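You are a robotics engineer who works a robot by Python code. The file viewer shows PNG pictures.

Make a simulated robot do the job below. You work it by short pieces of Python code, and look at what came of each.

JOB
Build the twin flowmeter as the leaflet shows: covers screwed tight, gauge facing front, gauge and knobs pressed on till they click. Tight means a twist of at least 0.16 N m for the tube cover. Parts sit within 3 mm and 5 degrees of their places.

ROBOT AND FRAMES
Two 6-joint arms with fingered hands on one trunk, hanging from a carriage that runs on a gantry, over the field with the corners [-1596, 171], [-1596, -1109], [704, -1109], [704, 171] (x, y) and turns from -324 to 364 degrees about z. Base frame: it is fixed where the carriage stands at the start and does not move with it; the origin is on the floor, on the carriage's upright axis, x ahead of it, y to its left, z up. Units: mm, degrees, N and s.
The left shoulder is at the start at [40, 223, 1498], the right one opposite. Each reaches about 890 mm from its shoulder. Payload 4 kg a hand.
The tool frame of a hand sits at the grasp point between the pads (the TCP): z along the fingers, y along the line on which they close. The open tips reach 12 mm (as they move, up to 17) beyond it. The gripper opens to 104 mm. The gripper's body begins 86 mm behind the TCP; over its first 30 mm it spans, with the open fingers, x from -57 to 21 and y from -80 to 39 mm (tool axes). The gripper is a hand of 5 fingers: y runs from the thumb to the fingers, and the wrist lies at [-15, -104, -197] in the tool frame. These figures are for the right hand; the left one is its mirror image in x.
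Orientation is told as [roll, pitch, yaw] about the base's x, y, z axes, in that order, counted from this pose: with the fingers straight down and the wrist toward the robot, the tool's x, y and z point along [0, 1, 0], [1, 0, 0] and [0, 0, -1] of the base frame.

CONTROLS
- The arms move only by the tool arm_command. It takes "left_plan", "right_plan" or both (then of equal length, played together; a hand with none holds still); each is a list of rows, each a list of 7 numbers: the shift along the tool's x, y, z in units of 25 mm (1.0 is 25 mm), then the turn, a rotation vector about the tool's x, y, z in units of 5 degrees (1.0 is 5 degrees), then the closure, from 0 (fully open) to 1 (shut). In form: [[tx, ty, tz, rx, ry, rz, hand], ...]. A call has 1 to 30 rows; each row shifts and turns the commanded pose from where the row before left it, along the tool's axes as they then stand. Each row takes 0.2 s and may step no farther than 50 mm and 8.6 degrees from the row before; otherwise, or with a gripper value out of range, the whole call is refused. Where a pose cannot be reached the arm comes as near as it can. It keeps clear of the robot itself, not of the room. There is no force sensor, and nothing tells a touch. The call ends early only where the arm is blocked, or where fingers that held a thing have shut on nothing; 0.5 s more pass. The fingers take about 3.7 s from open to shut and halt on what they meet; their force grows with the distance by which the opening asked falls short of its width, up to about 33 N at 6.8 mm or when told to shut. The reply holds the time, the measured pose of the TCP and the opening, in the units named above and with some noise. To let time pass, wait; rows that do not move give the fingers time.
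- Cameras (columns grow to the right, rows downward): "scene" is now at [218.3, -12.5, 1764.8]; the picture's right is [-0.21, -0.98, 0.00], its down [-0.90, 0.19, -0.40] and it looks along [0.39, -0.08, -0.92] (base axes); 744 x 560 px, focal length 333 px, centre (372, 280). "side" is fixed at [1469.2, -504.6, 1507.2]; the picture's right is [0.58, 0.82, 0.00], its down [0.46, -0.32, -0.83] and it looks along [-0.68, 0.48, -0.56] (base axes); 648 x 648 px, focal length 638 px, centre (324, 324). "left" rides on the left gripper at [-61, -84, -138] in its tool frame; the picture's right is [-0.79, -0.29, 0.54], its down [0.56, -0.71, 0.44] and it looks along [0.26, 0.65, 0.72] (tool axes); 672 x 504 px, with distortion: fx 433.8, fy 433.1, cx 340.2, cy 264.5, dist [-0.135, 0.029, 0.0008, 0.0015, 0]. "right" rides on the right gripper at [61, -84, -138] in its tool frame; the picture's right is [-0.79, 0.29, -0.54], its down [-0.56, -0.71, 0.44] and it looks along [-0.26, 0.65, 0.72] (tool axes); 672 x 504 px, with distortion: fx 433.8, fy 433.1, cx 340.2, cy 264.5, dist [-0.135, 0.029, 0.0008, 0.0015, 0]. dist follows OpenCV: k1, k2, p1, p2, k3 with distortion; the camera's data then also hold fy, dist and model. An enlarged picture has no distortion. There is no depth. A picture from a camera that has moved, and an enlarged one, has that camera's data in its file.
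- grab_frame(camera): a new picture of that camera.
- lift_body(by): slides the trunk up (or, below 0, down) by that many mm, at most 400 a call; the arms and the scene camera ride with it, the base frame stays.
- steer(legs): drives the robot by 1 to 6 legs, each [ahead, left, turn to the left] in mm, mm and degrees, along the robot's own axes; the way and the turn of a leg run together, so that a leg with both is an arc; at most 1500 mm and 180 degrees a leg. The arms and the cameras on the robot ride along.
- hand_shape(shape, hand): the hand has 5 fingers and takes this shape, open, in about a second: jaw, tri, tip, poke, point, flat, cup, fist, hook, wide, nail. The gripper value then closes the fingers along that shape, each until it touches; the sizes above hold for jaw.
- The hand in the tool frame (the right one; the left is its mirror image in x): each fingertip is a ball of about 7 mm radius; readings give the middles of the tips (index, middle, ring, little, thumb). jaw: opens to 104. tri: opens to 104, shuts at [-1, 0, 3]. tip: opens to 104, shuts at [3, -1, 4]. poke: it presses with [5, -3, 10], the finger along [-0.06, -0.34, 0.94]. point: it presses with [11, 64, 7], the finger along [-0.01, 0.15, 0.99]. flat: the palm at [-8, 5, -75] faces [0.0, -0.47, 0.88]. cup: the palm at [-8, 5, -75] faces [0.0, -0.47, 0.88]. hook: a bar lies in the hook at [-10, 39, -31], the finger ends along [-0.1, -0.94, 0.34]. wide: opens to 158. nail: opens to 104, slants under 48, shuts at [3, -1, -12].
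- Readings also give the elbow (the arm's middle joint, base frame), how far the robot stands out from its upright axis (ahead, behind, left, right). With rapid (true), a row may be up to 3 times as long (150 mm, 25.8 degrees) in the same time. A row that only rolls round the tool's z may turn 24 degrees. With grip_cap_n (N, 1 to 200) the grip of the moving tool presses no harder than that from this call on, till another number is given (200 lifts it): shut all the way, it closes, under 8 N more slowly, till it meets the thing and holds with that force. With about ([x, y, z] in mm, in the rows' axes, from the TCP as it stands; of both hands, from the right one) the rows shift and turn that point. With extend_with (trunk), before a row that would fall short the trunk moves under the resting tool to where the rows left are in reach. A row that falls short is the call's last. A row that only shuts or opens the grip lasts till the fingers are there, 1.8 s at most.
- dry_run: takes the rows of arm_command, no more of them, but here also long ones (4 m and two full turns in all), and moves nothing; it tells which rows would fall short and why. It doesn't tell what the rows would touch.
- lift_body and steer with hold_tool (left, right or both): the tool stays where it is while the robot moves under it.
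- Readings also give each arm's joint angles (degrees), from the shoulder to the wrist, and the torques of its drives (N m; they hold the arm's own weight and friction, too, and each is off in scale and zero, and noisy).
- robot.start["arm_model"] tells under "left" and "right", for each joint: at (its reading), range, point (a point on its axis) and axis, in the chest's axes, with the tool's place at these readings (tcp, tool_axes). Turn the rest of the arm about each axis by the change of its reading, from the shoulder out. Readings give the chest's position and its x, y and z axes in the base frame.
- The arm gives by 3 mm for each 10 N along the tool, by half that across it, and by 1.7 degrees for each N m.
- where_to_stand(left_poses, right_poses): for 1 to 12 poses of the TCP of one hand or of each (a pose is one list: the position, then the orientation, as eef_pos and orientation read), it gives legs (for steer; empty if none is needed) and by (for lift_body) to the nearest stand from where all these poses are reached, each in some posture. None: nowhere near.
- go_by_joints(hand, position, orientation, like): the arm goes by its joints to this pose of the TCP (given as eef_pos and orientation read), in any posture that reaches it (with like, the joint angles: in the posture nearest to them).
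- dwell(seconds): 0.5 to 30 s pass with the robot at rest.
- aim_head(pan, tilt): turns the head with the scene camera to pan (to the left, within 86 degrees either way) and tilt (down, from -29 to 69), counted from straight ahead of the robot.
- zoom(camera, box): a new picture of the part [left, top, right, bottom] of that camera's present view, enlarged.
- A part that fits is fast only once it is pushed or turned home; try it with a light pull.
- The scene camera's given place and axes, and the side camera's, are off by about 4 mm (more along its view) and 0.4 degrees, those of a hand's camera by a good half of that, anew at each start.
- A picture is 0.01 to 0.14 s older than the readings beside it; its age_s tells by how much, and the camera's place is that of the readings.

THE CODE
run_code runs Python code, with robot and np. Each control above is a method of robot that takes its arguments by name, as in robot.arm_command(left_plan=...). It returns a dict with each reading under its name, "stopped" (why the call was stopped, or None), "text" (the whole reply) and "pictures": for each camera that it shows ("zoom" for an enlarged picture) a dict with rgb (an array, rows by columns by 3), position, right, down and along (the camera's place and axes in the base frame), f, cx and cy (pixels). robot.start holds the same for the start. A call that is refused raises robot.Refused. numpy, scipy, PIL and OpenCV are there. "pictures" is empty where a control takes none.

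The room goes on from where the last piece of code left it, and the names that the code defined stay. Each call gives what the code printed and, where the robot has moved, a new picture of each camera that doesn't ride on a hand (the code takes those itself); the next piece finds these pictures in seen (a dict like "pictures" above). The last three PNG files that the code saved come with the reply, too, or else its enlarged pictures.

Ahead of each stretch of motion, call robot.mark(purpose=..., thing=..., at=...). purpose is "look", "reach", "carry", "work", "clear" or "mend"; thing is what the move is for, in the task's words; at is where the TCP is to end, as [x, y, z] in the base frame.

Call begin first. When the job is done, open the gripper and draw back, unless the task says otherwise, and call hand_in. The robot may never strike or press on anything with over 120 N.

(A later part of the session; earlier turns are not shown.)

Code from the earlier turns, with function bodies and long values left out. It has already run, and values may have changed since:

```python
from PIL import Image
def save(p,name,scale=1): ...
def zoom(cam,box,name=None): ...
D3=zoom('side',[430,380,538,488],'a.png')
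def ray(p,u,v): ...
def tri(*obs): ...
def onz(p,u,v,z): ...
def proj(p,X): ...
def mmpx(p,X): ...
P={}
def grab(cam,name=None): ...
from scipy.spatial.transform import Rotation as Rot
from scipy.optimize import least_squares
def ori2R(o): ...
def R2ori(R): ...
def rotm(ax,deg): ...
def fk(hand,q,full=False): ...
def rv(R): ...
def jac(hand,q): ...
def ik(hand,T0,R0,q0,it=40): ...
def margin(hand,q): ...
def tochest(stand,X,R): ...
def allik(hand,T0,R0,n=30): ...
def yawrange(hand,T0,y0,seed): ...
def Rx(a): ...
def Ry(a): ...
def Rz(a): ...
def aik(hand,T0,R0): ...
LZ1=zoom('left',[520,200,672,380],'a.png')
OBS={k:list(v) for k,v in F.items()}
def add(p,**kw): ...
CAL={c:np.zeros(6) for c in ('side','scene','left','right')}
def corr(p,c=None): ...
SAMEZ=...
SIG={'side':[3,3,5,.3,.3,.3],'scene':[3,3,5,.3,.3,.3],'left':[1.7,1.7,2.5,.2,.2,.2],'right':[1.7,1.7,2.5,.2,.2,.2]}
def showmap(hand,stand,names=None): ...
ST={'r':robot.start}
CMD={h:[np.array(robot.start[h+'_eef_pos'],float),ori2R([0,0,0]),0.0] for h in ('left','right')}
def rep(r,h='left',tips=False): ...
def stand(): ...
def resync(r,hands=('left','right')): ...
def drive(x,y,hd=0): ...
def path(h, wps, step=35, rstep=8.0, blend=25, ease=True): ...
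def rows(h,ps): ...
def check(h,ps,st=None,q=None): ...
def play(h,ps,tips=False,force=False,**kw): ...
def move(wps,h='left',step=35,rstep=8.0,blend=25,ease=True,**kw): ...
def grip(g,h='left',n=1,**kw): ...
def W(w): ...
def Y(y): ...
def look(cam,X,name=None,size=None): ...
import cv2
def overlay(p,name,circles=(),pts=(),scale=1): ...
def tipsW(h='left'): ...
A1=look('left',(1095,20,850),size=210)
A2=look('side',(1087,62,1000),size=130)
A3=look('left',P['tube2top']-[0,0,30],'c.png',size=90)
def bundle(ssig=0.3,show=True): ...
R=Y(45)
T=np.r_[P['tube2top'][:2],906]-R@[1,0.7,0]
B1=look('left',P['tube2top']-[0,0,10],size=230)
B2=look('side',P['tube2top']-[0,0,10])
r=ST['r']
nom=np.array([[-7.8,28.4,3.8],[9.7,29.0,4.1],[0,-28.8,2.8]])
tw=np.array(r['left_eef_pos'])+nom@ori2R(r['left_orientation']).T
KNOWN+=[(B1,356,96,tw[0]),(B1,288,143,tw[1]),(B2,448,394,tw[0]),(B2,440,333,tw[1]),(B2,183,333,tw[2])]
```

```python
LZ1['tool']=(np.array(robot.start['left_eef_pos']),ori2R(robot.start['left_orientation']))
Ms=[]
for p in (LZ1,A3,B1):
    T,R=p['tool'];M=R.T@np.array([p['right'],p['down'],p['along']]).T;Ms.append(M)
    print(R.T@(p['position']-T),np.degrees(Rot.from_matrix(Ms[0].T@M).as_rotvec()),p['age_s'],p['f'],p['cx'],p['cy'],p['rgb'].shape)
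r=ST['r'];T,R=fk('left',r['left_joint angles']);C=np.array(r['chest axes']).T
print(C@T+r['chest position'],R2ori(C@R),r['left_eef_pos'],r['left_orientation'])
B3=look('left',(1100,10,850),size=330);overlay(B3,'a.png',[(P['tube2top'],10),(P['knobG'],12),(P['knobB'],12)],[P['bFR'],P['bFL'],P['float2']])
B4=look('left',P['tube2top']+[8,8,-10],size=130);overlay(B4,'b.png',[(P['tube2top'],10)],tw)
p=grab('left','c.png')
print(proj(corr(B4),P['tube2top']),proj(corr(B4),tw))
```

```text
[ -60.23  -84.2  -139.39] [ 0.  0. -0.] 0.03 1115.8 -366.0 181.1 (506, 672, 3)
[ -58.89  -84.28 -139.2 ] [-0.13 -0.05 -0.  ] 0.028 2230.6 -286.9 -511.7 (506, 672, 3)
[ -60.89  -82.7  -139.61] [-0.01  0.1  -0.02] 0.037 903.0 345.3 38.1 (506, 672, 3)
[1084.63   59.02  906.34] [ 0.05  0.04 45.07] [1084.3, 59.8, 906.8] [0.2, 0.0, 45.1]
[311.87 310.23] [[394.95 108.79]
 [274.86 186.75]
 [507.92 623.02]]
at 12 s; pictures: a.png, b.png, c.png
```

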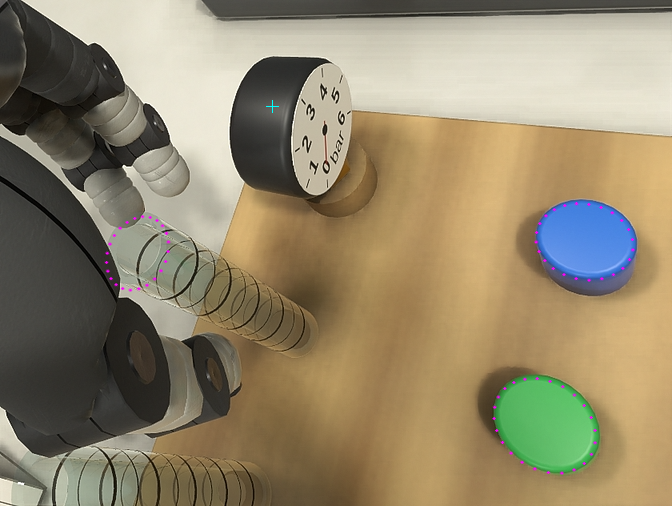

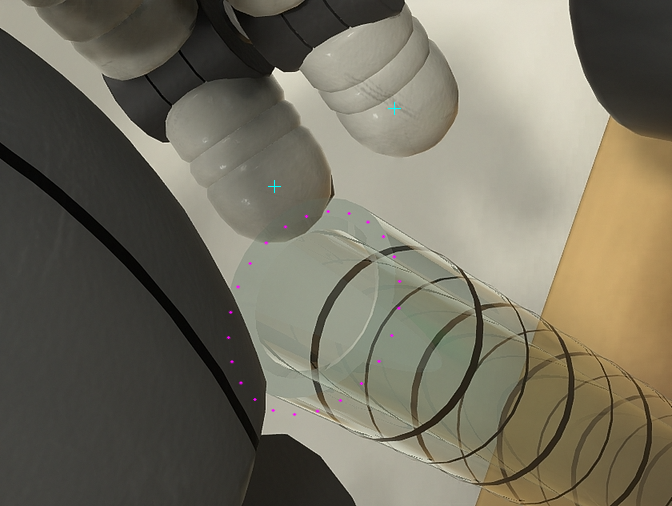

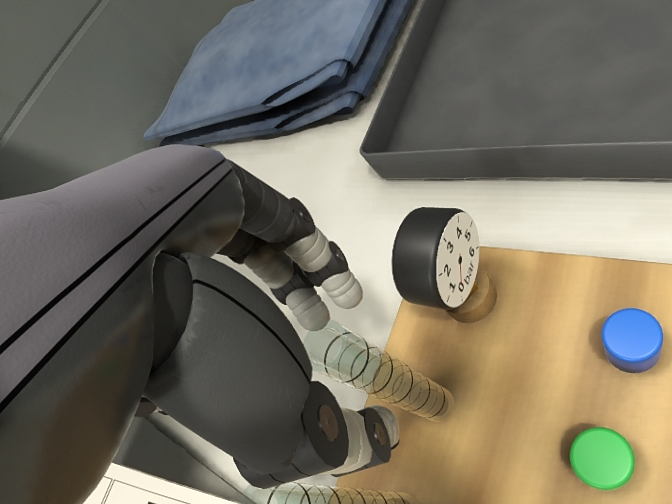

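```python
EP=np.array([-60.3,-83.8,-139.0]);EM=Rot.from_matrix(np.array(Ms)).mean().as_matrix()
def tie(p,wc=0.5):
    T,R=p['tool'];Tc,Rc=p.get('cmd',p['tool'])
    if np.linalg.norm(T-Tc)>1.6: wc=0
    T=T*(1-wc)+Tc*wc;R=Rot.from_rotvec(rv(Rc@R.T)*wc).as_matrix()@R
    p.setdefault('raw',{k:p[k] for k in ('position','right','down','along')})
    M=R@EM;p.update(position=T+R@EP,right=M[:,0],down=M[:,1],along=M[:,2],est=(T,R))
for p in (A1,A3,B1,B3,B4): tie(p)
_look=look
def look(cam,X,name=None,size=None):
    z=_look(cam,X,name,size);z['stand']=ST['r']['clock']
    if cam=='left': tie(z)
    return z
B3['stand']=B4['stand']=2
add(B3,knobG=(546,424),knobB=(587,239.5))
OBS['tube2top']=OBS['tube2top'][:3];add(B4,tube2top=(314,298))
KNOWN[2]=(B4,398,95,tw[0]);KNOWN[3]=(B4,270,178,tw[1])
bundle(0.4)
overlay(B4,'a.png',[(P['tube2top'],10),(P['tube2top'],7)],tw)
overlay(A3,'b.png',[(P['tube2top'],10),(P['tube2top']*[1,1,0]+[0,0,P['bNR'][2]],10)])
T,R=B4['est'];print('tube in tool',R.T@(P['tube2top']-T))
```

```text
cost 56.73367454476392 {1: array([ 0.02, -0.12, -0.  ,  0.01,  0.02,  0.02]), 2: array([ 0.03,  0.1 , -0.09, -0.  , -0.05, -0.09])}
side [-2.46 -4.44  0.22 -0.33 -0.    0.04]
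scene [ 0.3  -0.93  3.13  0.4   0.15 -0.43]
left [ 0.42 -1.09  3.42 -0.08  0.16 -0.16]
right [-1.21 -1.21 -1.19  0.17 -0.01  0.25]
sockFar [598.55 -36.63 868.36] [0.31, 0.08, 0.45, 0.65]
sockNear [452.    -4.97 868.47] [0.04, 0.04]
sockMid [525.   -20.32 884.84] [0.26, 0.09, 0.28]
stemG [573.18  13.15 869.15] [0.08, 0.12, 0.08]
stemB [494.91  29.89 869.12] [0.16, 0.21, 0.2]
discG [573.13  13.11 854.75] [0.1, 0.02, 0.11]
discB [494.84  29.76 854.59] [0.04, 0.08, 0.11]
cFR [625.57 -72.06 848.7 ] [0.26, 0.08, 0.22]
cFL [643.97  14.37 848.79] [0.48, 0.21, 0.15, 0.69]
cNR [412.66 -26.52 848.7 ] [0.19, 0.19]
cNL [431.    60.01 848.74] [0.05, 0.05]
float1 [817.68 -64.04 838.51] [0.76, 0.24, 0.23, 0.68]
float2 [1175.   -109.08  838.48] [0.15, 0.11, 0.37, 0.36]
cov1top [792.61  43.86 915.07] [0.16, 0.65, 0.53, 1.13]
cov1ring [792.42  43.63 821.09] [0.18, 0.18]
cov2top [944.13  61.27 924.12] [0.03, 0.02, 0.01]
cov2ring [944.28  60.81 830.98] [0.24, 0.24]
peg [863.89  61.05 820.53] [0.11, 0.4, 0.31]
knobG [1081.97  -25.09  830.36] [0.22, 0.12, 0.5, 0.72, 0.24, 0.08]
knobB [1137.07  -27.15  830.36] [0.36, 0.39, 0.37, 0.76, 0.09, 0.08]
snub [1023.31  130.44  818.36] [0.34, 0.48, 0.48, 0.32]
tube2top [1084.15   61.24  920.16] [0.17, 0.08, 0.14, 0.07]
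tube1top [1023.82   61.15  919.92] [0.55, 0.42, 0.42]
bNR [823.75 -93.06 807.67] [0.54, 0.37, 0.41, 0.71]
bNL [824.75 105.46 807.72] [0.92, 0.55, 1.11, 0.43]
bFR [1183.87  -93.74  807.65] [0.13, 0.53, 0.38, 0.19]
bFL [1184.42  105.81  807.6 ] [0.56, 0.32, 0.83]
tube in tool [  0.82   0.91 -13.76]
at 12 s; pictures: a.png, b.png
```

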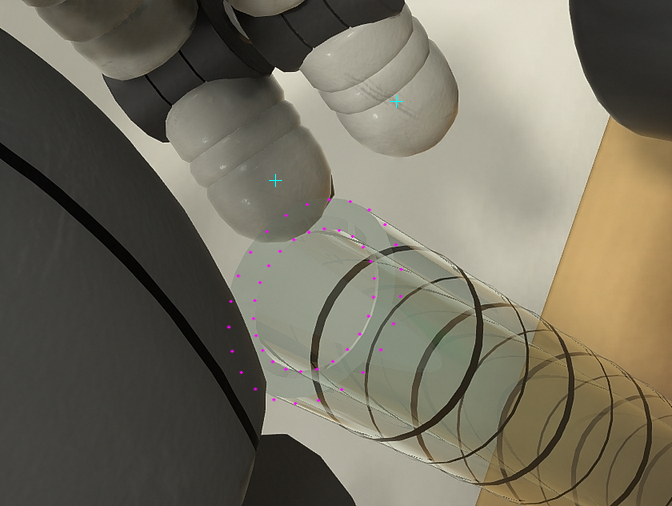

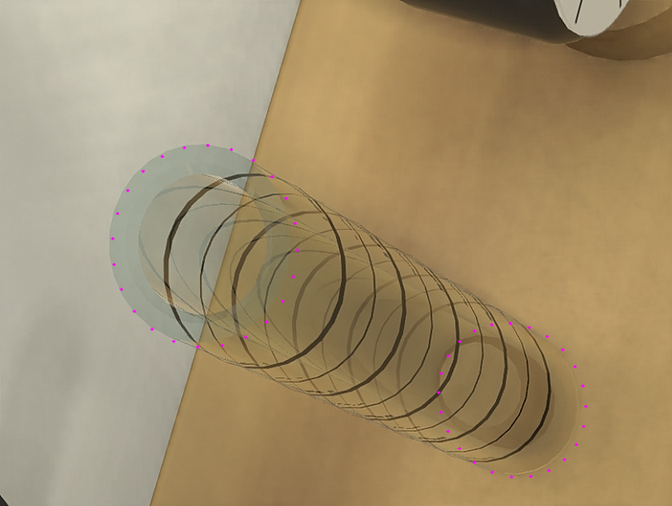

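```python
r=grip(1.0,grip_cap_n=14)
C1=look('side',P['tube2top']-[0,0,50]);overlay(C1,'a.png',[(P['tube2top'],10)],tipsW())
assert 10<r['left_gripper_width']<24
robot.mark(purpose='carry',thing='flow tube',at=[598,-37,948])
T=CMD['left'][0]
r=move([(T+[0,0,50],None,None),([T[0],-37,994],None,None)],step=16,tips=True)
C2=look('side',CMD['left'][0]-[0,0,45],'b.png',size=130)
C3=look('left',CMD['left'][0]-[0,0,30],'c.png',size=170)
```

```text
t 14.4 stop None | pos [1084.2, 59.9, 907.1] ori [0.2, 0.0, 45.1] w 10.3 | meas-cmd [ 0.34 -0.36  1.1 ] | q [2.4, 8.7, 0.0, 76.7, -22.0, -55.2, 56.6] tq [8.79, 4.05, -0.5, 5.41, -1.19, 0.27, -0.01]
  tips [[-5.9, 9.9, 4.4], [9.5, 11.4, 2.9], [26.2, -7.8, -60.4], [42.2, -9.6, -66.5], [0.7, -15.8, 2.9]] base [610.3, -337.9, -1.2] chest [607.1, -340.8, 1497.6] elbow [700.9, -67.4, 1156.5]
t 17.0 stop None | pos [1084.9, -37.1, 995.1] ori [0.2, -0.1, 45.1] w 10.0 | meas-cmd [ 1.04 -0.1   1.1 ] | q [1.9, -5.3, 0.0, 94.9, -32.6, -71.2, 48.7] tq [8.97, -0.25, -0.4, 5.79, -1.27, 0.52, 0.1]
  tips [[-5.9, 9.9, 4.4], [9.5, 11.4, 2.9], [26.6, -4.5, -65.8], [42.3, -6.6, -71.8], [0.0, -15.6, 2.9]] base [610.3, -337.9, -1.2] chest [607.1, -340.9, 1497.6] elbow [691.8, -149.7, 1159.3]
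at 17 s; pictures: scene, side, a.png, b.png, c.png
```

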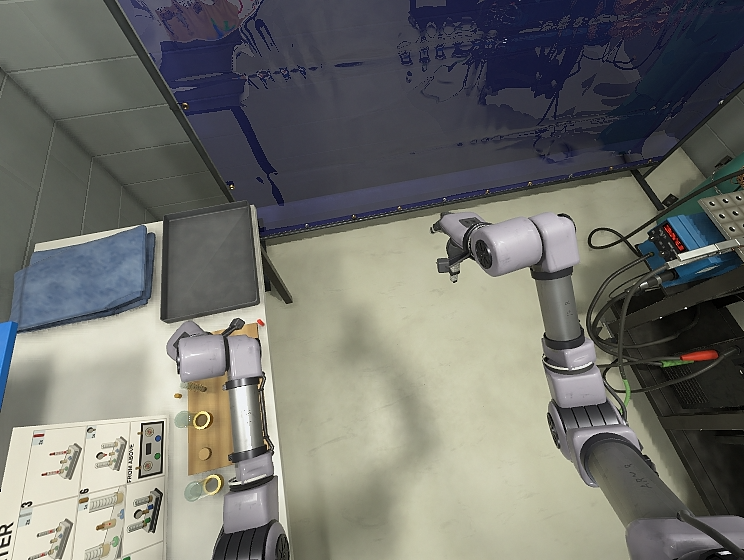

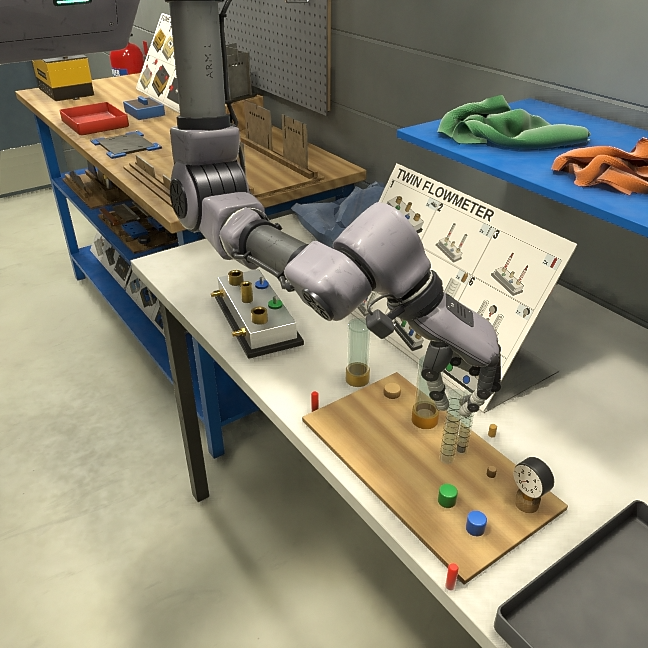

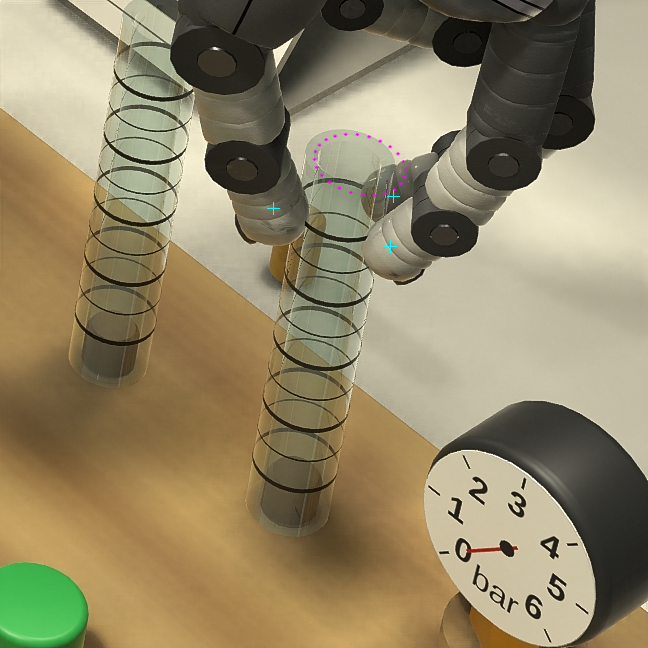

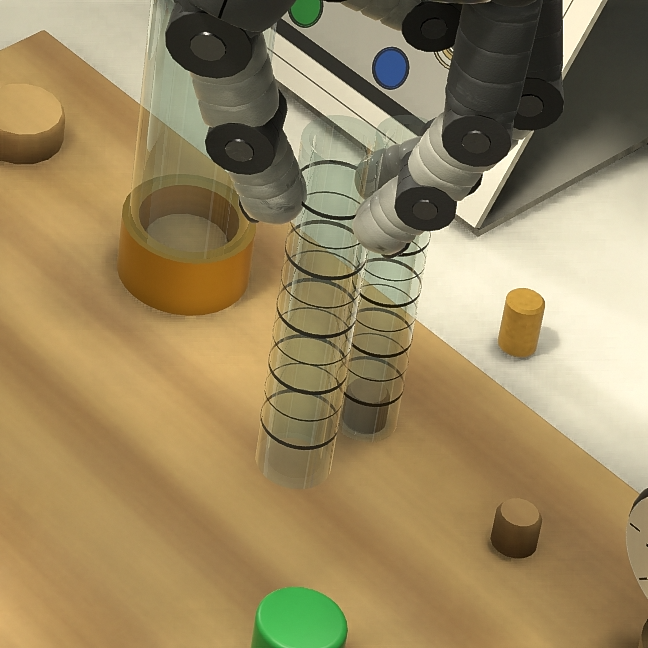

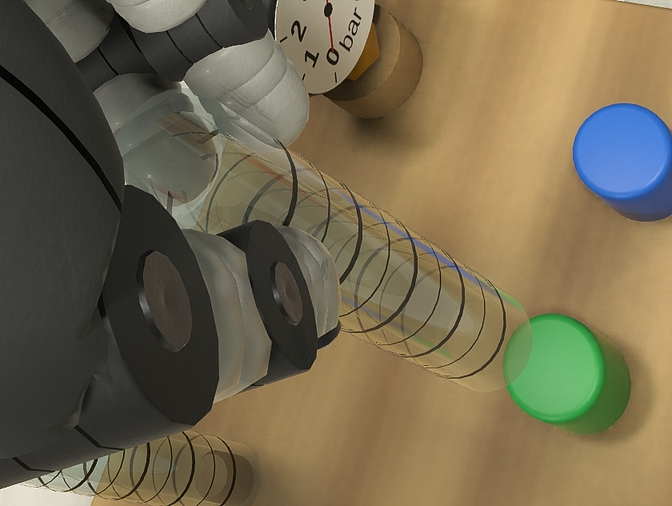

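```python
from scipy.ndimage import map_coordinates,gaussian_filter
from scipy.optimize import minimize
ANG=np.linspace(0,2*np.pi,73)[:-1]
def circ(X,rad,ax=(0,0,1),a=ANG):
    ax=np.array(ax,float);ax/=np.linalg.norm(ax);e1=np.cross([0,1,0] if abs(ax[1])<.9 else [0,0,1],ax);e1/=np.linalg.norm(e1);e2=np.cross(ax,e1)
    return np.array(X)+rad*(np.outer(np.cos(a),e1)+np.outer(np.sin(a),e2))
def samp(im,uv): return map_coordinates(im,[uv[:,1]-.5,uv[:,0]-.5],order=1,mode='constant')
def darkness(p):
    g=p['rgb'].astype(np.float32).mean(2);c=cv2.morphologyEx(g,cv2.MORPH_CLOSE,np.ones((9,9),np.uint8));return np.clip((c-g)/(c+20),0,.6)
def draw(p,name,curves,scale=1):
    q=corr(p);im=np.ascontiguousarray(p['rgb'].astype(np.uint8)).copy()
    if scale!=1: im=cv2.resize(im,None,fx=scale,fy=scale,interpolation=cv2.INTER_CUBIC)
    for X in curves:
        for u,v in proj(q,X[::3])*scale: cv2.circle(im,(int((u-.5)*16),int((v-.5)*16)),13,(255,0,255),-1,cv2.LINE_AA,4)
    Image.fromarray(im).save(name)
RING=[18.7,18.7,10.1]
def tubecurves(x,ring=None,ends=False):
    ring=RING if ring is None else ring
    ax=np.array([x[3],x[4],112.]);ax/=np.linalg.norm(ax)
    return [circ(x[:3]+ax*h,ring[2],ax) for h in list(ring[0]+ring[1]*np.arange(5))+([0,112] if ends else [])]
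def fittube(pics,x0,freering=False):
    Ds=[darkness(p) for p in pics];qs=[corr(p) for p in pics];x=np.r_[x0,RING[1:]] if freering else np.array(x0,float)
    for s in (1.5,0.7,0.3):
        Is=[gaussian_filter(D,s/mmpx(q,x[:3]+[0,0,50])) for D,q in zip(Ds,qs)]
        def f(x):
            X=np.vstack(tubecurves(x,[RING[0],x[5],x[6]] if freering else None));return -sum(samp(I,proj(q,X)).mean() for I,q in zip(Is,qs))
        o=minimize(f,x,method='Nelder-Mead',options=dict(initial_simplex=np.vstack([x,x+np.eye(len(x))*s]),xatol=.01,fatol=1e-7,maxiter=2000));x=o.x
    return x,-o.fun
print(fittube([D3,A3],[1084.1,61.2,807.7,0,0],True))
print(fittube([C2,C3],[1084.5,-35,896,-1.5,-1.5]))
x,_=fittube([C2,C3],[1084.5,-35,896,-1.5,-1.5])
draw(C2,'a.png',tubecurves(x,ends=True));draw(C3,'b.png',tubecurves(x,ends=True))
T,R=C3['est'];print('bottom in tool',R.T@(x[:3]-T))
```

```text
(array([1084.04,   61.9 ,  804.99,    0.15,   -0.05,   20.18,    9.96]), np.float64(0.5688250064849854))
(array([1081.82,  -35.97,  895.43,   -3.55,    1.29]), np.float64(0.3542782962322235))
bottom in tool [ 2.4  -1.13 99.12]
at 17 s; pictures: a.png, b.png
```

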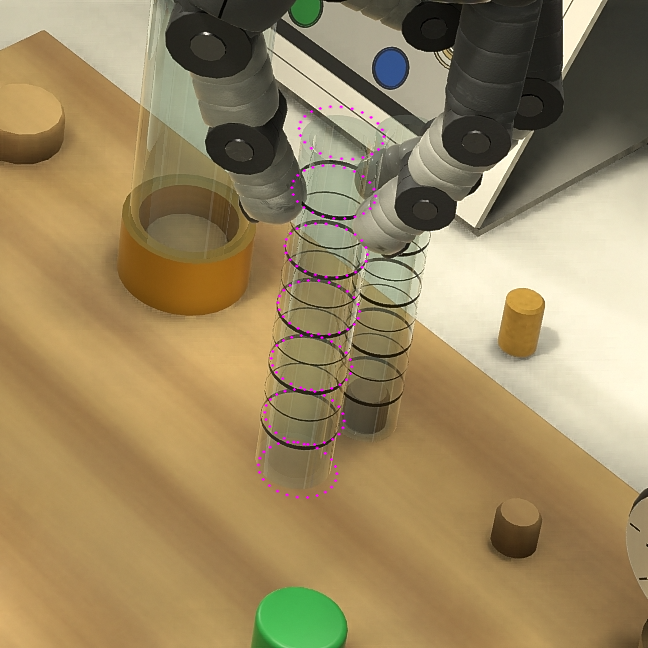

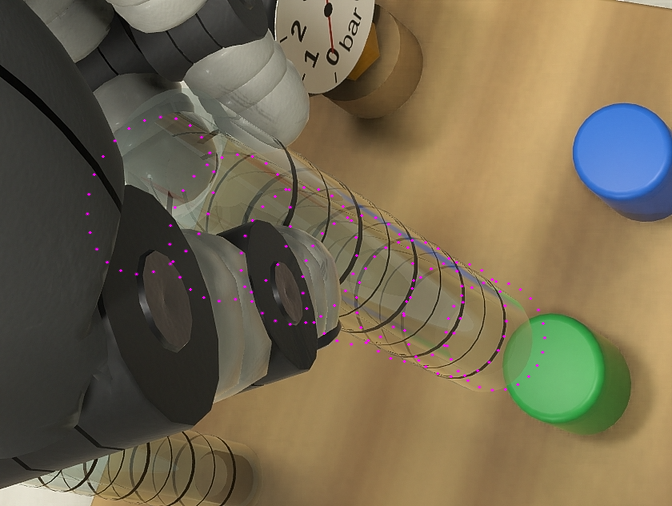

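```python
RING=[15.8,20.18,9.98]
x,s=fittube([C2,C3],[1084.5,-36,896,-1.5,-1.5]);print(x,s)
T,R=C3['est'];HB=R.T@(x[:3]-T);HA=R.T@np.array([x[3],x[4],112.]);print('bottom in tool',HB,HA)
def upright(R,a):
    w=R@a;w=w/np.linalg.norm(w);ax=np.cross(w,[0,0,1]);return Rot.from_rotvec(ax).as_matrix()@R
r=drive(122,-335)
R=upright(Y(45),HA);T=P['sockFar']+[0,0,8]-R@HB;print(T,R2ori(R))
r=move([(T,R,None)],step=12,tips=True)
def tubeguess():
    T,R,_=CMD['left'];return np.r_[T+R@HB,(R@HA)[:2]]
E1=look('side',P['sockFar']+[0,0,40]);E2=look('left',P['sockFar']+[0,0,25],size=130)
x,s=fittube([E1,E2],tubeguess());print(x,s,x[:3]-P['sockFar'])
for p,n in ((E1,'a.png'),(E2,'b.png')): draw(p,n,tubecurves(x,ends=True)+[circ(P['sockFar'],15)])
```

```text
[1079.24  -34.94  895.79    2.2    -2.48] 0.4412522614002228
bottom in tool [ 4.96 -2.22 98.76] [  -3.12   -0.1  -112.01]
t 20.1 stop None | pos [593.7, -31.5, 994.7] ori [0.1, 0.0, 45.3] w 11.0 | meas-cmd [0. 0. 0.] | q [1.8, -5.3, 0.0, 95.0, -32.5, -71.3, 48.7] tq [9.38, -0.32, -0.48, 5.93, -1.34, 0.46, 0.06]
  tips [[-5.9, 9.9, 4.4], [9.5, 11.4, 2.9], [26.6, -4.5, -65.8], [42.3, -6.6, -71.8], [0.0, -15.6, 2.9]] base [116.9, -335.1, -0.8] chest [116.5, -334.8, 1498.1] elbow [205.8, -145.0, 1155.4]
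[601.75 -36.56 975.22] [-1.59  0.05 45.  ]
t 21.2 stop None | pos [601.9, -36.4, 975.0] ori [-1.2, 0.2, 44.8] w 10.7 | meas-cmd [ 0.15  0.16 -0.22] | q [2.3, -5.0, 0.0, 90.7, -31.8, -67.2, 50.9] tq [9.02, 0.02, -0.41, 6.13, -1.29, 0.52, 0.05]
  tips [[-6.1, 8.5, 3.5], [10.1, 9.7, 3.2], [26.6, -4.5, -65.8], [42.3, -6.6, -71.8], [0.0, -15.6, 2.9]] base [116.5, -335.1, -0.8] chest [116.2, -334.7, 1498.1] elbow [202.9, -143.3, 1158.3]
[600.08 -36.14 876.33  -0.43   0.21] 0.5083419680595398 [1.53 0.5  7.97]
at 21 s; pictures: scene, side, a.png, b.png
```

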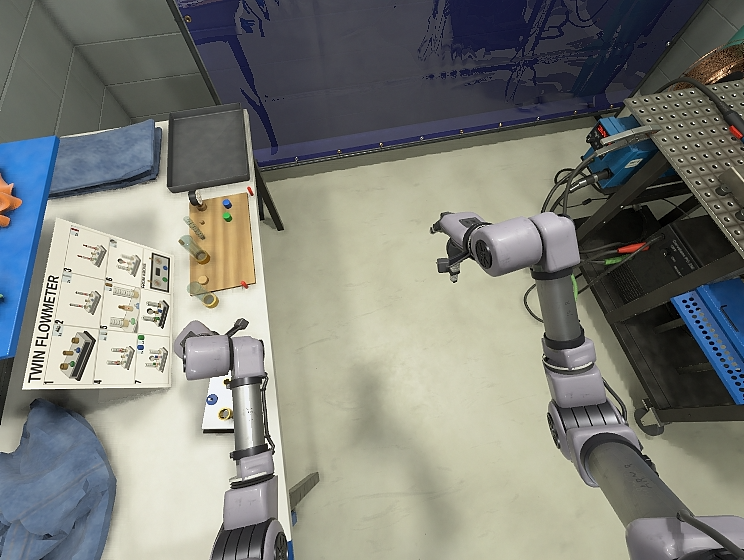

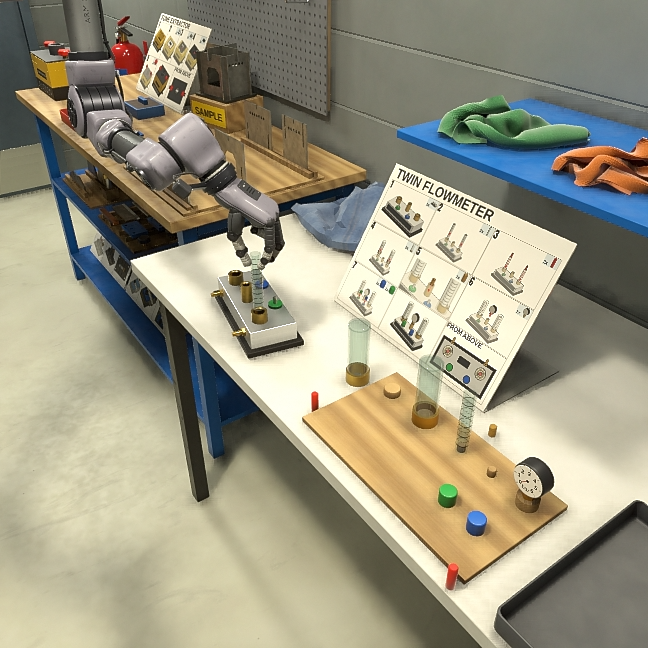

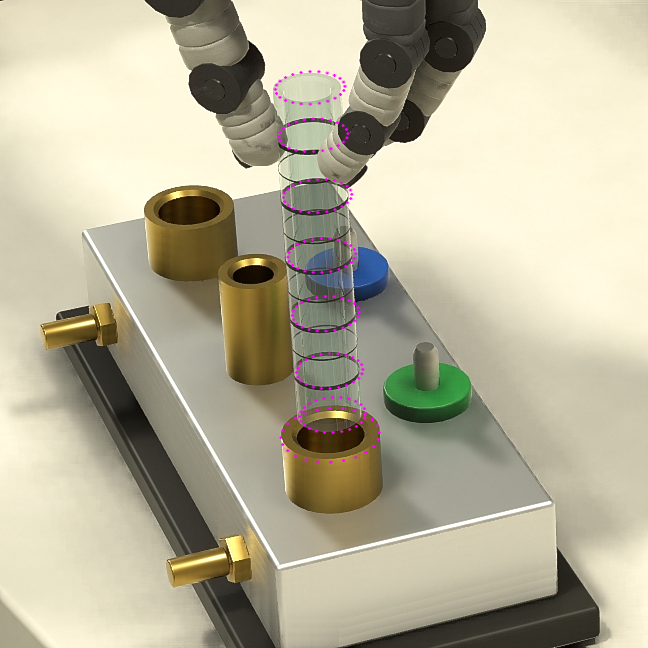

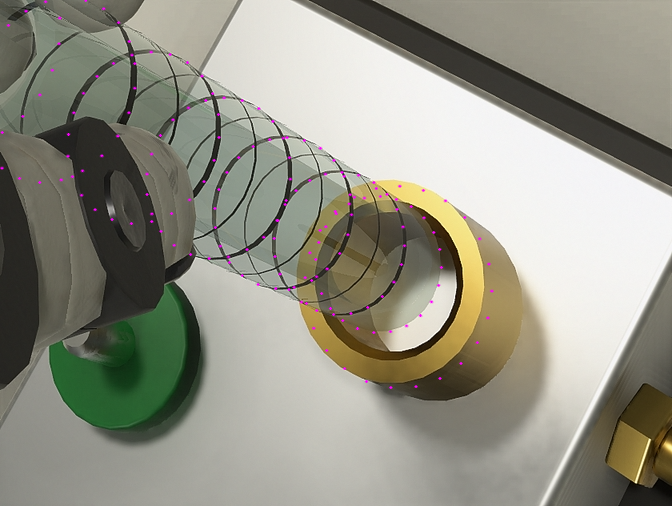

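```python
def grads(p,s):
    im=p['rgb'].astype(np.float32)
    return [gaussian_filter(im[...,c],s,order=(0,1))*s for c in range(3)],[gaussian_filter(im[...,c],s,order=(1,0))*s for c in range(3)]
def edgescore(G,uv):
    t=np.gradient(uv,axis=0);t/=np.linalg.norm(t,axis=1)[:,None]+1e-9
    g=np.sqrt(sum((samp(gx,uv)*t[:,1]-samp(gy,uv)*t[:,0])**2 for gx,gy in zip(*G)))
    return np.sqrt(g+0.5).mean()
def fit2d(p,curves,rng=3.0,c0=(0,0)):
    # image shift (px) that lays the projected curves on edges
    q=corr(p);uvs=[proj(q,c) for c in curves];m=mmpx(q,curves[0][0]);s=max(0.4/m,1.2)
    G=grads(p,s);f=lambda d:-sum(edgescore(G,uv+d)*len(uv) for uv in uvs)
    g=np.arange(-rng/m,rng/m+1e-6,s*1.2);d=min((np.array([a,b])+c0 for a in g for b in g),key=f)
    for s in (s,1.0):
        G=grads(p,s);d=minimize(f,d,method='Nelder-Mead',options=dict(initial_simplex=np.vstack([d,d+np.eye(2)]),xatol=.02)).x
    return d
def anchor(p,X,d):
    q=corr(p);uv=proj(q,X)+d;Xs=onz(q,uv[0],uv[1],X[2]);p['position']=p['position']+(X-Xs);return X-Xs
d1=fit2d(E1,[circ(P['sockFar'],15)]);d2=fit2d(E2,[circ(P['sockFar'],15)]);print(d1,d2)
d3=fit2d(E2,[circ(P['discG'],14)]);print(d3)
E2c=dict(E2);add(E2c,sockFar=tuple(proj(corr(E2),P['sockFar'])+d2))
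print(anchor(E2,P['sockFar'],d2))
x,s=fittube([E1,E2],x);print(x,s,x[:3]-P['sockFar'])
for p,n in ((E1,'a.png'),(E2,'b.png')): draw(p,n,tubecurves(x,ends=True)+[circ(P['sockFar'],15),circ(P['sockFar']-[0,0,20],15),circ(P['sockFar']-[0,0,1.5],10.5),circ(P['discG'],14)])
```

```text
[ 0.23 -3.16] [-8.15 -5.56]
[14.06 12.17]
[-0.37 -1.5   0.  ]
[599.69 -37.49 876.31  -0.28   0.35] 0.563092827796936 [ 1.14 -0.85  7.95]
at 21 s; pictures: a.png, b.png
```

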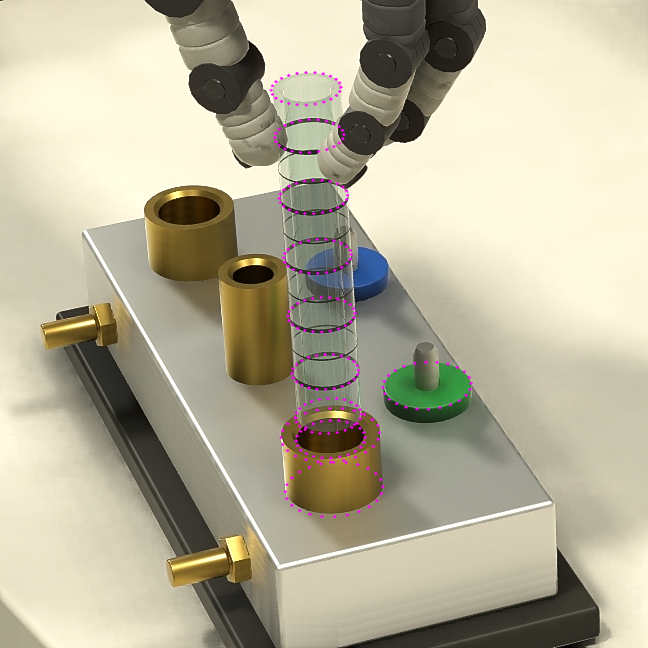

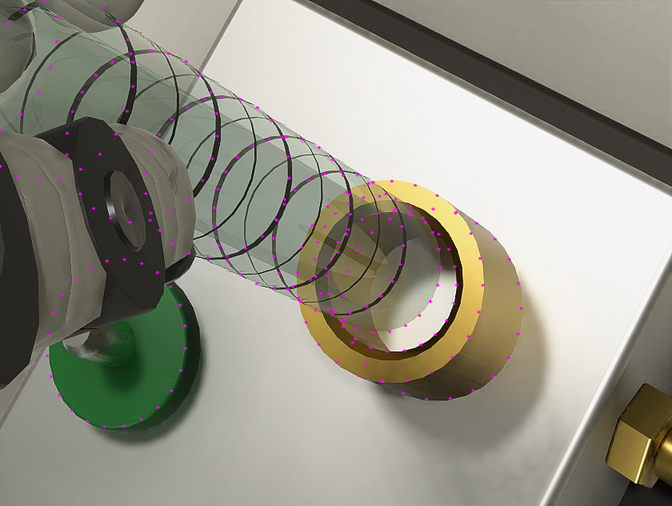

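```python
T=CMD['left'][0]+[-1.0,0.8,0]
r=move([(T-[0,0,4],None,None),(T-[0,0,28.5],None,None)],step=5,blend=2,tips=True)
E3=look('side',P['sockFar']+[0,0,40]);E4=look('left',P['sockFar']+[0,0,25],size=150)
print(anchor(E4,P['sockFar'],fit2d(E4,[circ(P['sockFar'],15)])))
x,s=fittube([E3,E4],np.r_[P['sockFar']-[0,0,19.7],0,0]);print(x,s,x[:3]-P['sockFar'])
for p,n in ((E3,'a.png'),(E4,'b.png')): draw(p,n,tubecurves(x,ends=True)+[circ(P['sockFar'],15)])
```

```text
t 23.1 stop None | pos [601.4, -35.2, 947.2] ori [-1.3, 0.1, 44.8] w 10.6 | meas-cmd [0.65 0.56 0.48] | q [2.1, -4.4, 0.0, 85.7, -32.5, -62.6, 54.0] tq [8.64, -0.34, -0.66, 5.34, -1.06, 0.19, -0.02]
  tips [[-6.1, 8.5, 3.5], [10.0, 10.6, 3.9], [26.6, -4.5, -65.8], [42.3, -6.6, -71.8], [0.0, -15.6, 2.9]] base [116.5, -335.1, -0.8] chest [116.3, -334.7, 1498.1] elbow [204.8, -140.7, 1155.1]
[-0.21 -0.65  0.  ]
[598.95 -36.96 849.14  -0.26   1.53] 0.5005225539207458 [  0.39  -0.33 -19.22]
at 23 s; pictures: scene, side, a.png, b.png
```

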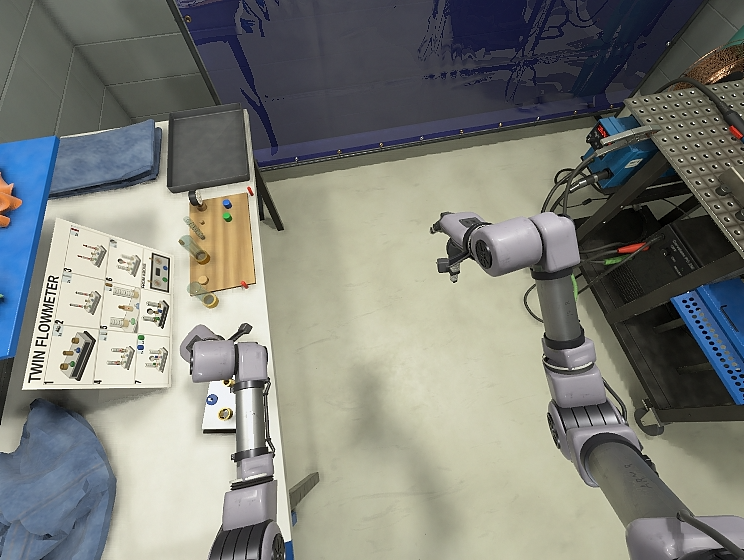

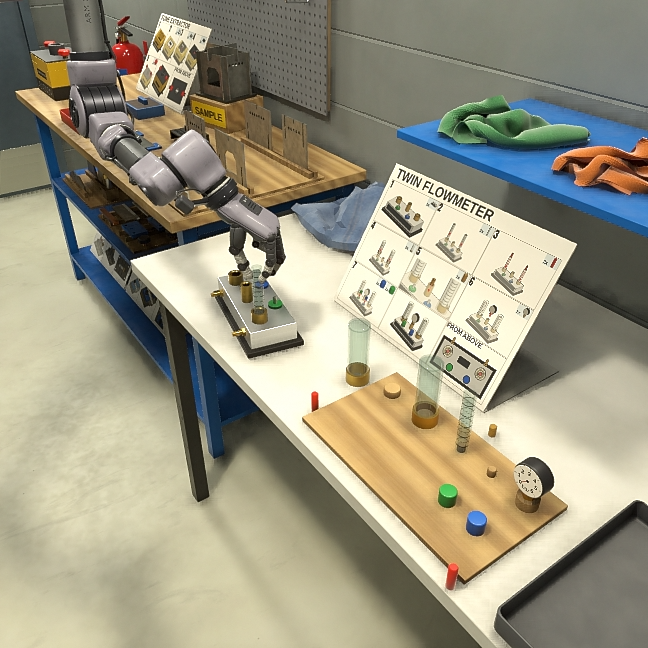

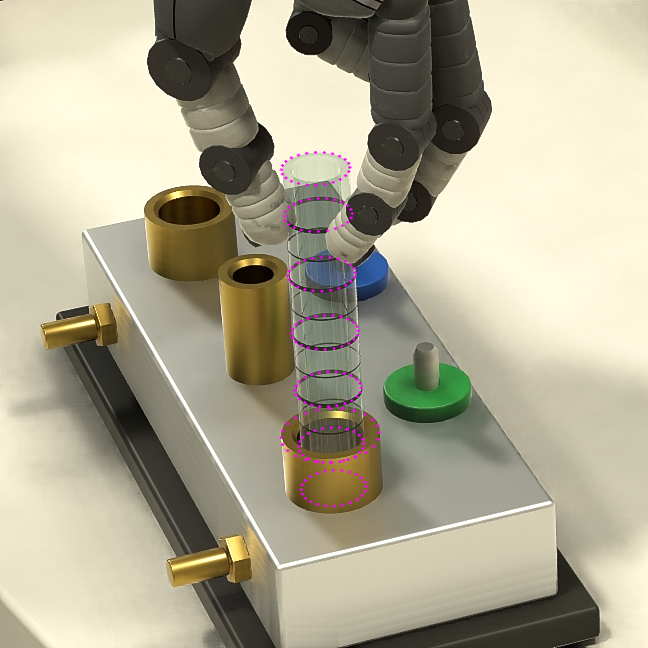

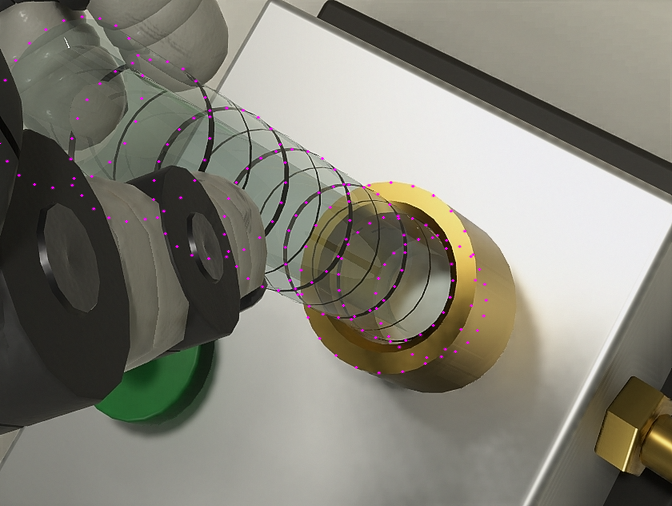

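```python
robot.mark(purpose='clear',thing='flow tube',at=[620,60,1005])
r=grip(W(44))
T=CMD['left'][0]
r=move([(T+[0,0,45],None,None),([620,60,1005],Y(45),None)],step=24)
robot.mark(purpose='reach',thing='second flow tube',at=[1025,61,906])
r=drive(stand()[0]+405,-335)
R=Y(45);T=np.r_[1024.0,61.4,906]-R@[1.2,-0.9,0]
r=move([(T+[0,0,45],R,None),(T,R,None)],step=18,tips=True)
B1=look('left',P['tube1top']-[0,0,30],size=190);B2=look('side',P['tube1top']-[0,0,45])
x,s=fittube([B1,B2],[1024,61.4,807.8,0,0]);print(x,s)
T,R=B1['est'];print('in tool',R.T@(x[:3]+[x[3],x[4],98]-T))
for p,n in ((B1,'a.png'),(B2,'b.png')): draw(p,n,tubecurves(x,ends=True))
```

```text
t 24.8 stop None | pos [599.2, -35.8, 946.3] ori [-1.2, 0.2, 44.8] w 43.7 | meas-cmd [-1.55 -0.04 -0.42] | q [2.0, -4.4, 0.0, 85.6, -32.5, -62.6, 54.1] tq [9.6, -0.12, -0.71, 6.04, -1.27, 0.41, 0.03]
  tips [[-8.3, 28.8, 4.4], [10.0, 28.7, 4.0], [25.7, -6.7, -55.1], [41.2, -10.0, -62.5], [-0.3, -29.8, 3.4]] base [116.5, -335.1, -0.8] chest [116.2, -334.7, 1498.1] elbow [204.8, -140.7, 1155.1]
t 26.9 stop None | pos [621.3, 60.8, 1005.5] ori [0.0, -0.1, 44.8] w 43.8 | meas-cmd [1.3 0.8 0.5] | q [6.1, 9.6, 0.0, 91.3, -17.5, -71.8, 48.6] tq [11.02, 4.8, -0.41, 5.72, -1.31, 0.51, 0.12]
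t 29.6 stop None | pos [1026.9, 51.7, 1005.7] ori [0.0, -0.1, 44.2] w 43.8 | meas-cmd [0. 0. 0.] | q [6.0, 9.6, 0.0, 91.4, -17.5, -71.9, 48.6] tq [10.71, 4.26, -0.51, 6.22, -1.3, 0.47, 0.08]
  tips [[-8.3, 28.8, 4.4], [10.0, 28.7, 4.0], [25.7, -6.7, -55.1], [41.2, -10.0, -62.5], [-0.3, -29.8, 3.4]] base [518.2, -335.2, -1.6] chest [519.2, -338.5, 1498.0] elbow [632.1, -63.5, 1165.7]
t 31.4 stop None | pos [1022.9, 60.9, 905.3] ori [0.0, 0.1, 44.6] w 43.8 | meas-cmd [-2.58 -0.29 -0.7 ] | q [6.8, 8.5, 0.0, 71.2, -22.3, -53.7, 56.6] tq [10.51, 4.01, -0.77, 5.98, -1.28, 0.32, 0.07]
  tips [[-8.3, 28.8, 4.4], [10.0, 28.7, 4.0], [25.7, -6.7, -55.1], [41.2, -10.0, -62.5], [-0.3, -29.8, 3.4]] base [518.7, -335.2, -1.6] chest [520.3, -338.9, 1498.6] elbow [635.6, -69.8, 1164.0]
[1024.23   63.13  807.51    0.51    0.57] 0.4467959403991699
in tool [ 0.7   3.27 -0.22]
at 31 s; pictures: scene, side, a.png, b.png
```

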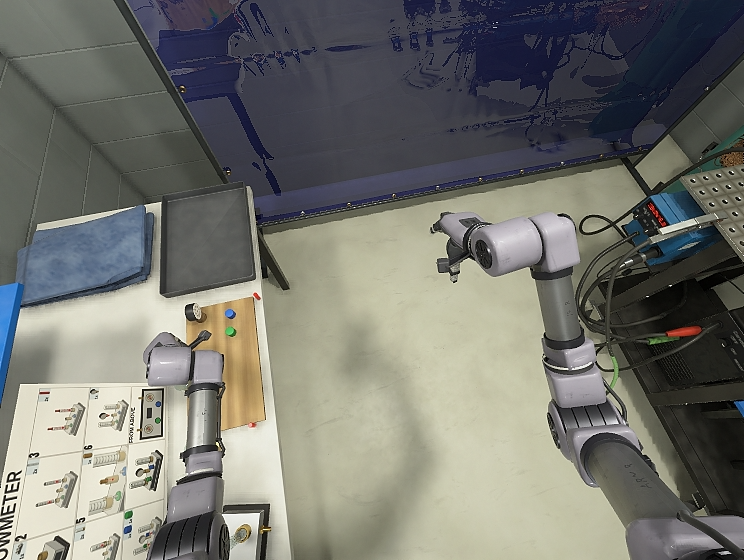

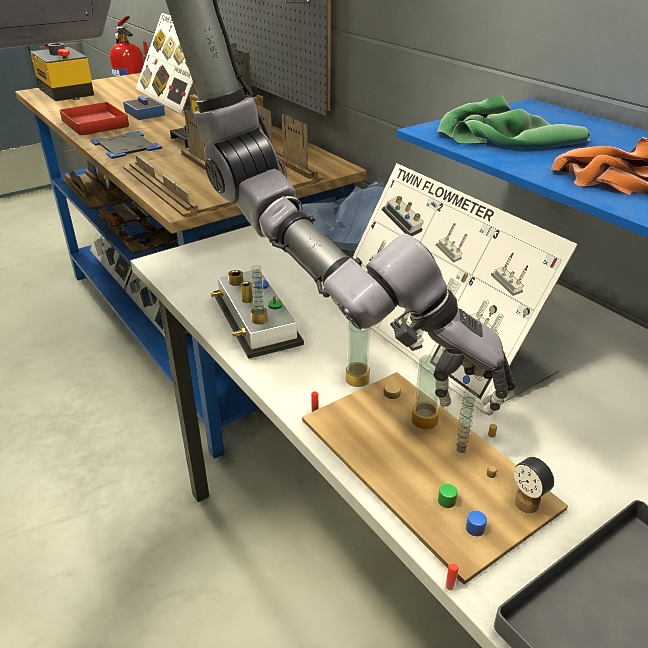

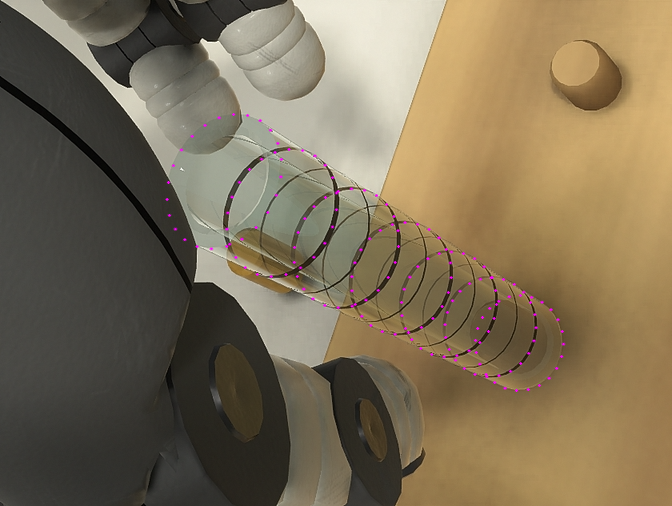

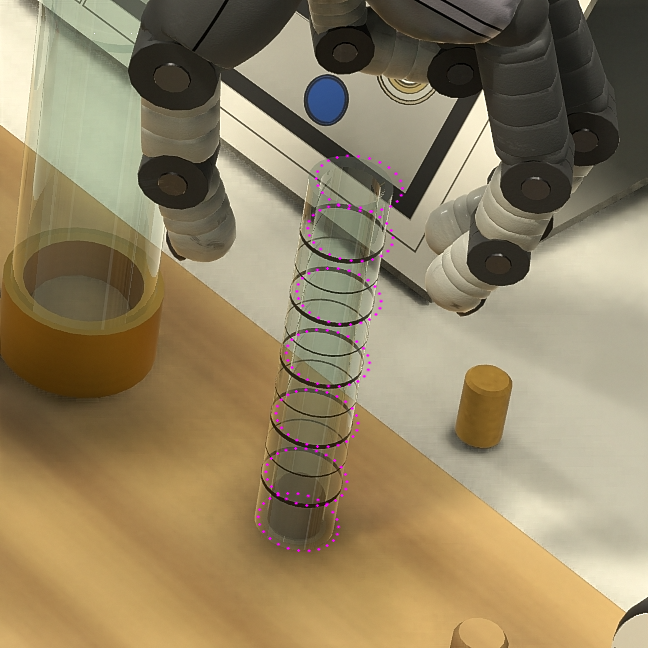

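```python
T,R,g=CMD['left'];T=T+R@[-0.5,3.8,0]
r=play('left',[(T,R,W(34)),(T,R,1.0)],tips=True,grip_cap_n=14)
assert 7<r['left_gripper_width']<24
robot.mark(purpose='carry',thing='second flow tube',at=[452,-5,947])
r=move([(T+[0,0,50],None,None),([975,5,1082],None,None)],step=22,blend=30,tips=True)
C2=look('side',CMD['left'][0]-[0,0,45],size=130);C3=look('left',CMD['left'][0]-[0,0,40],size=150)
def fittube2(pl,ps,x0):
    # hand-camera picture pl may be shifted sideways against the side picture ps
    Ds=[darkness(p) for p in (pl,ps)];qs=[corr(p) for p in (pl,ps)];x=np.r_[x0,0.];side=qs[1]['right']
    for s in (2.0,0.8,0.3):
        Is=[gaussian_filter(D,s/mmpx(q,x[:3]+[0,0,50])) for D,q in zip(Ds,qs)]
        def f(x):
            X=np.vstack(tubecurves(x));return -samp(Is[0],proj(qs[0],X)).mean()-samp(Is[1],proj(qs[1],X+side*x[5])).mean()
        o=minimize(f,x,method='Nelder-Mead',options=dict(initial_simplex=np.vstack([x,x+np.eye(len(x))*s]),xatol=.01,fatol=1e-7,maxiter=3000));x=o.x
    return x,-o.fun
T,R=C3['est'];x,s=fittube2(C3,C2,np.r_[T+R@[2,-1,98.5],0,0]);print(x,s)
HB=R.T@(x[:3]-T);HA=R.T@np.array([x[3],x[4],112.]);print('bottom in tool',HB,HA)
draw(C2,'a.png',tubecurves(x,ends=True));draw(C3,'b.png',tubecurves(x,ends=True))
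```

```text
t 33.5 stop None | pos [1027.3, 63.3, 905.2] ori [0.0, 0.0, 44.6] w 11.5 | meas-cmd [-1.23 -0.22 -0.8 ] | q [7.5, 8.8, 0.0, 70.1, -22.0, -53.4, 56.6] tq [11.11, 4.25, -0.74, 5.94, -1.25, 0.34, 0.06]
  tips [[-6.8, 14.4, 4.4], [9.2, 12.1, 4.4], [26.2, -6.9, -60.1], [42.1, -10.3, -66.7], [0.0, -12.8, 2.7]] base [518.7, -335.2, -1.6] chest [520.2, -338.9, 1498.6] elbow [641.2, -67.3, 1167.3]
t 36.1 stop None | pos [971.8, 4.6, 1081.3] ori [0.0, 0.0, 44.6] w 9.7 | meas-cmd [-3.2 -0.4 -0.7] | q [0.9, 2.7, 0.0, 113.1, -23.5, -87.2, 42.4] tq [8.36, 1.4, -0.5, 5.85, -1.3, 0.42, 0.0]
  tips [[-6.8, 14.4, 4.4], [9.2, 12.1, 4.4], [27.1, -3.9, -66.5], [43.3, -7.0, -70.4], [0.0, -12.8, 2.7]] base [518.7, -335.2, -1.6] chest [520.2, -338.9, 1498.6] elbow [602.3, -99.9, 1156.1]
[970.     1.96 985.76   3.22   4.67   0.56] 0.6377830505371094
bottom in tool [-0.62 -3.13 95.54] [   1.06    5.57 -112.  ]
at 36 s; pictures: scene, side, a.png, b.png
```

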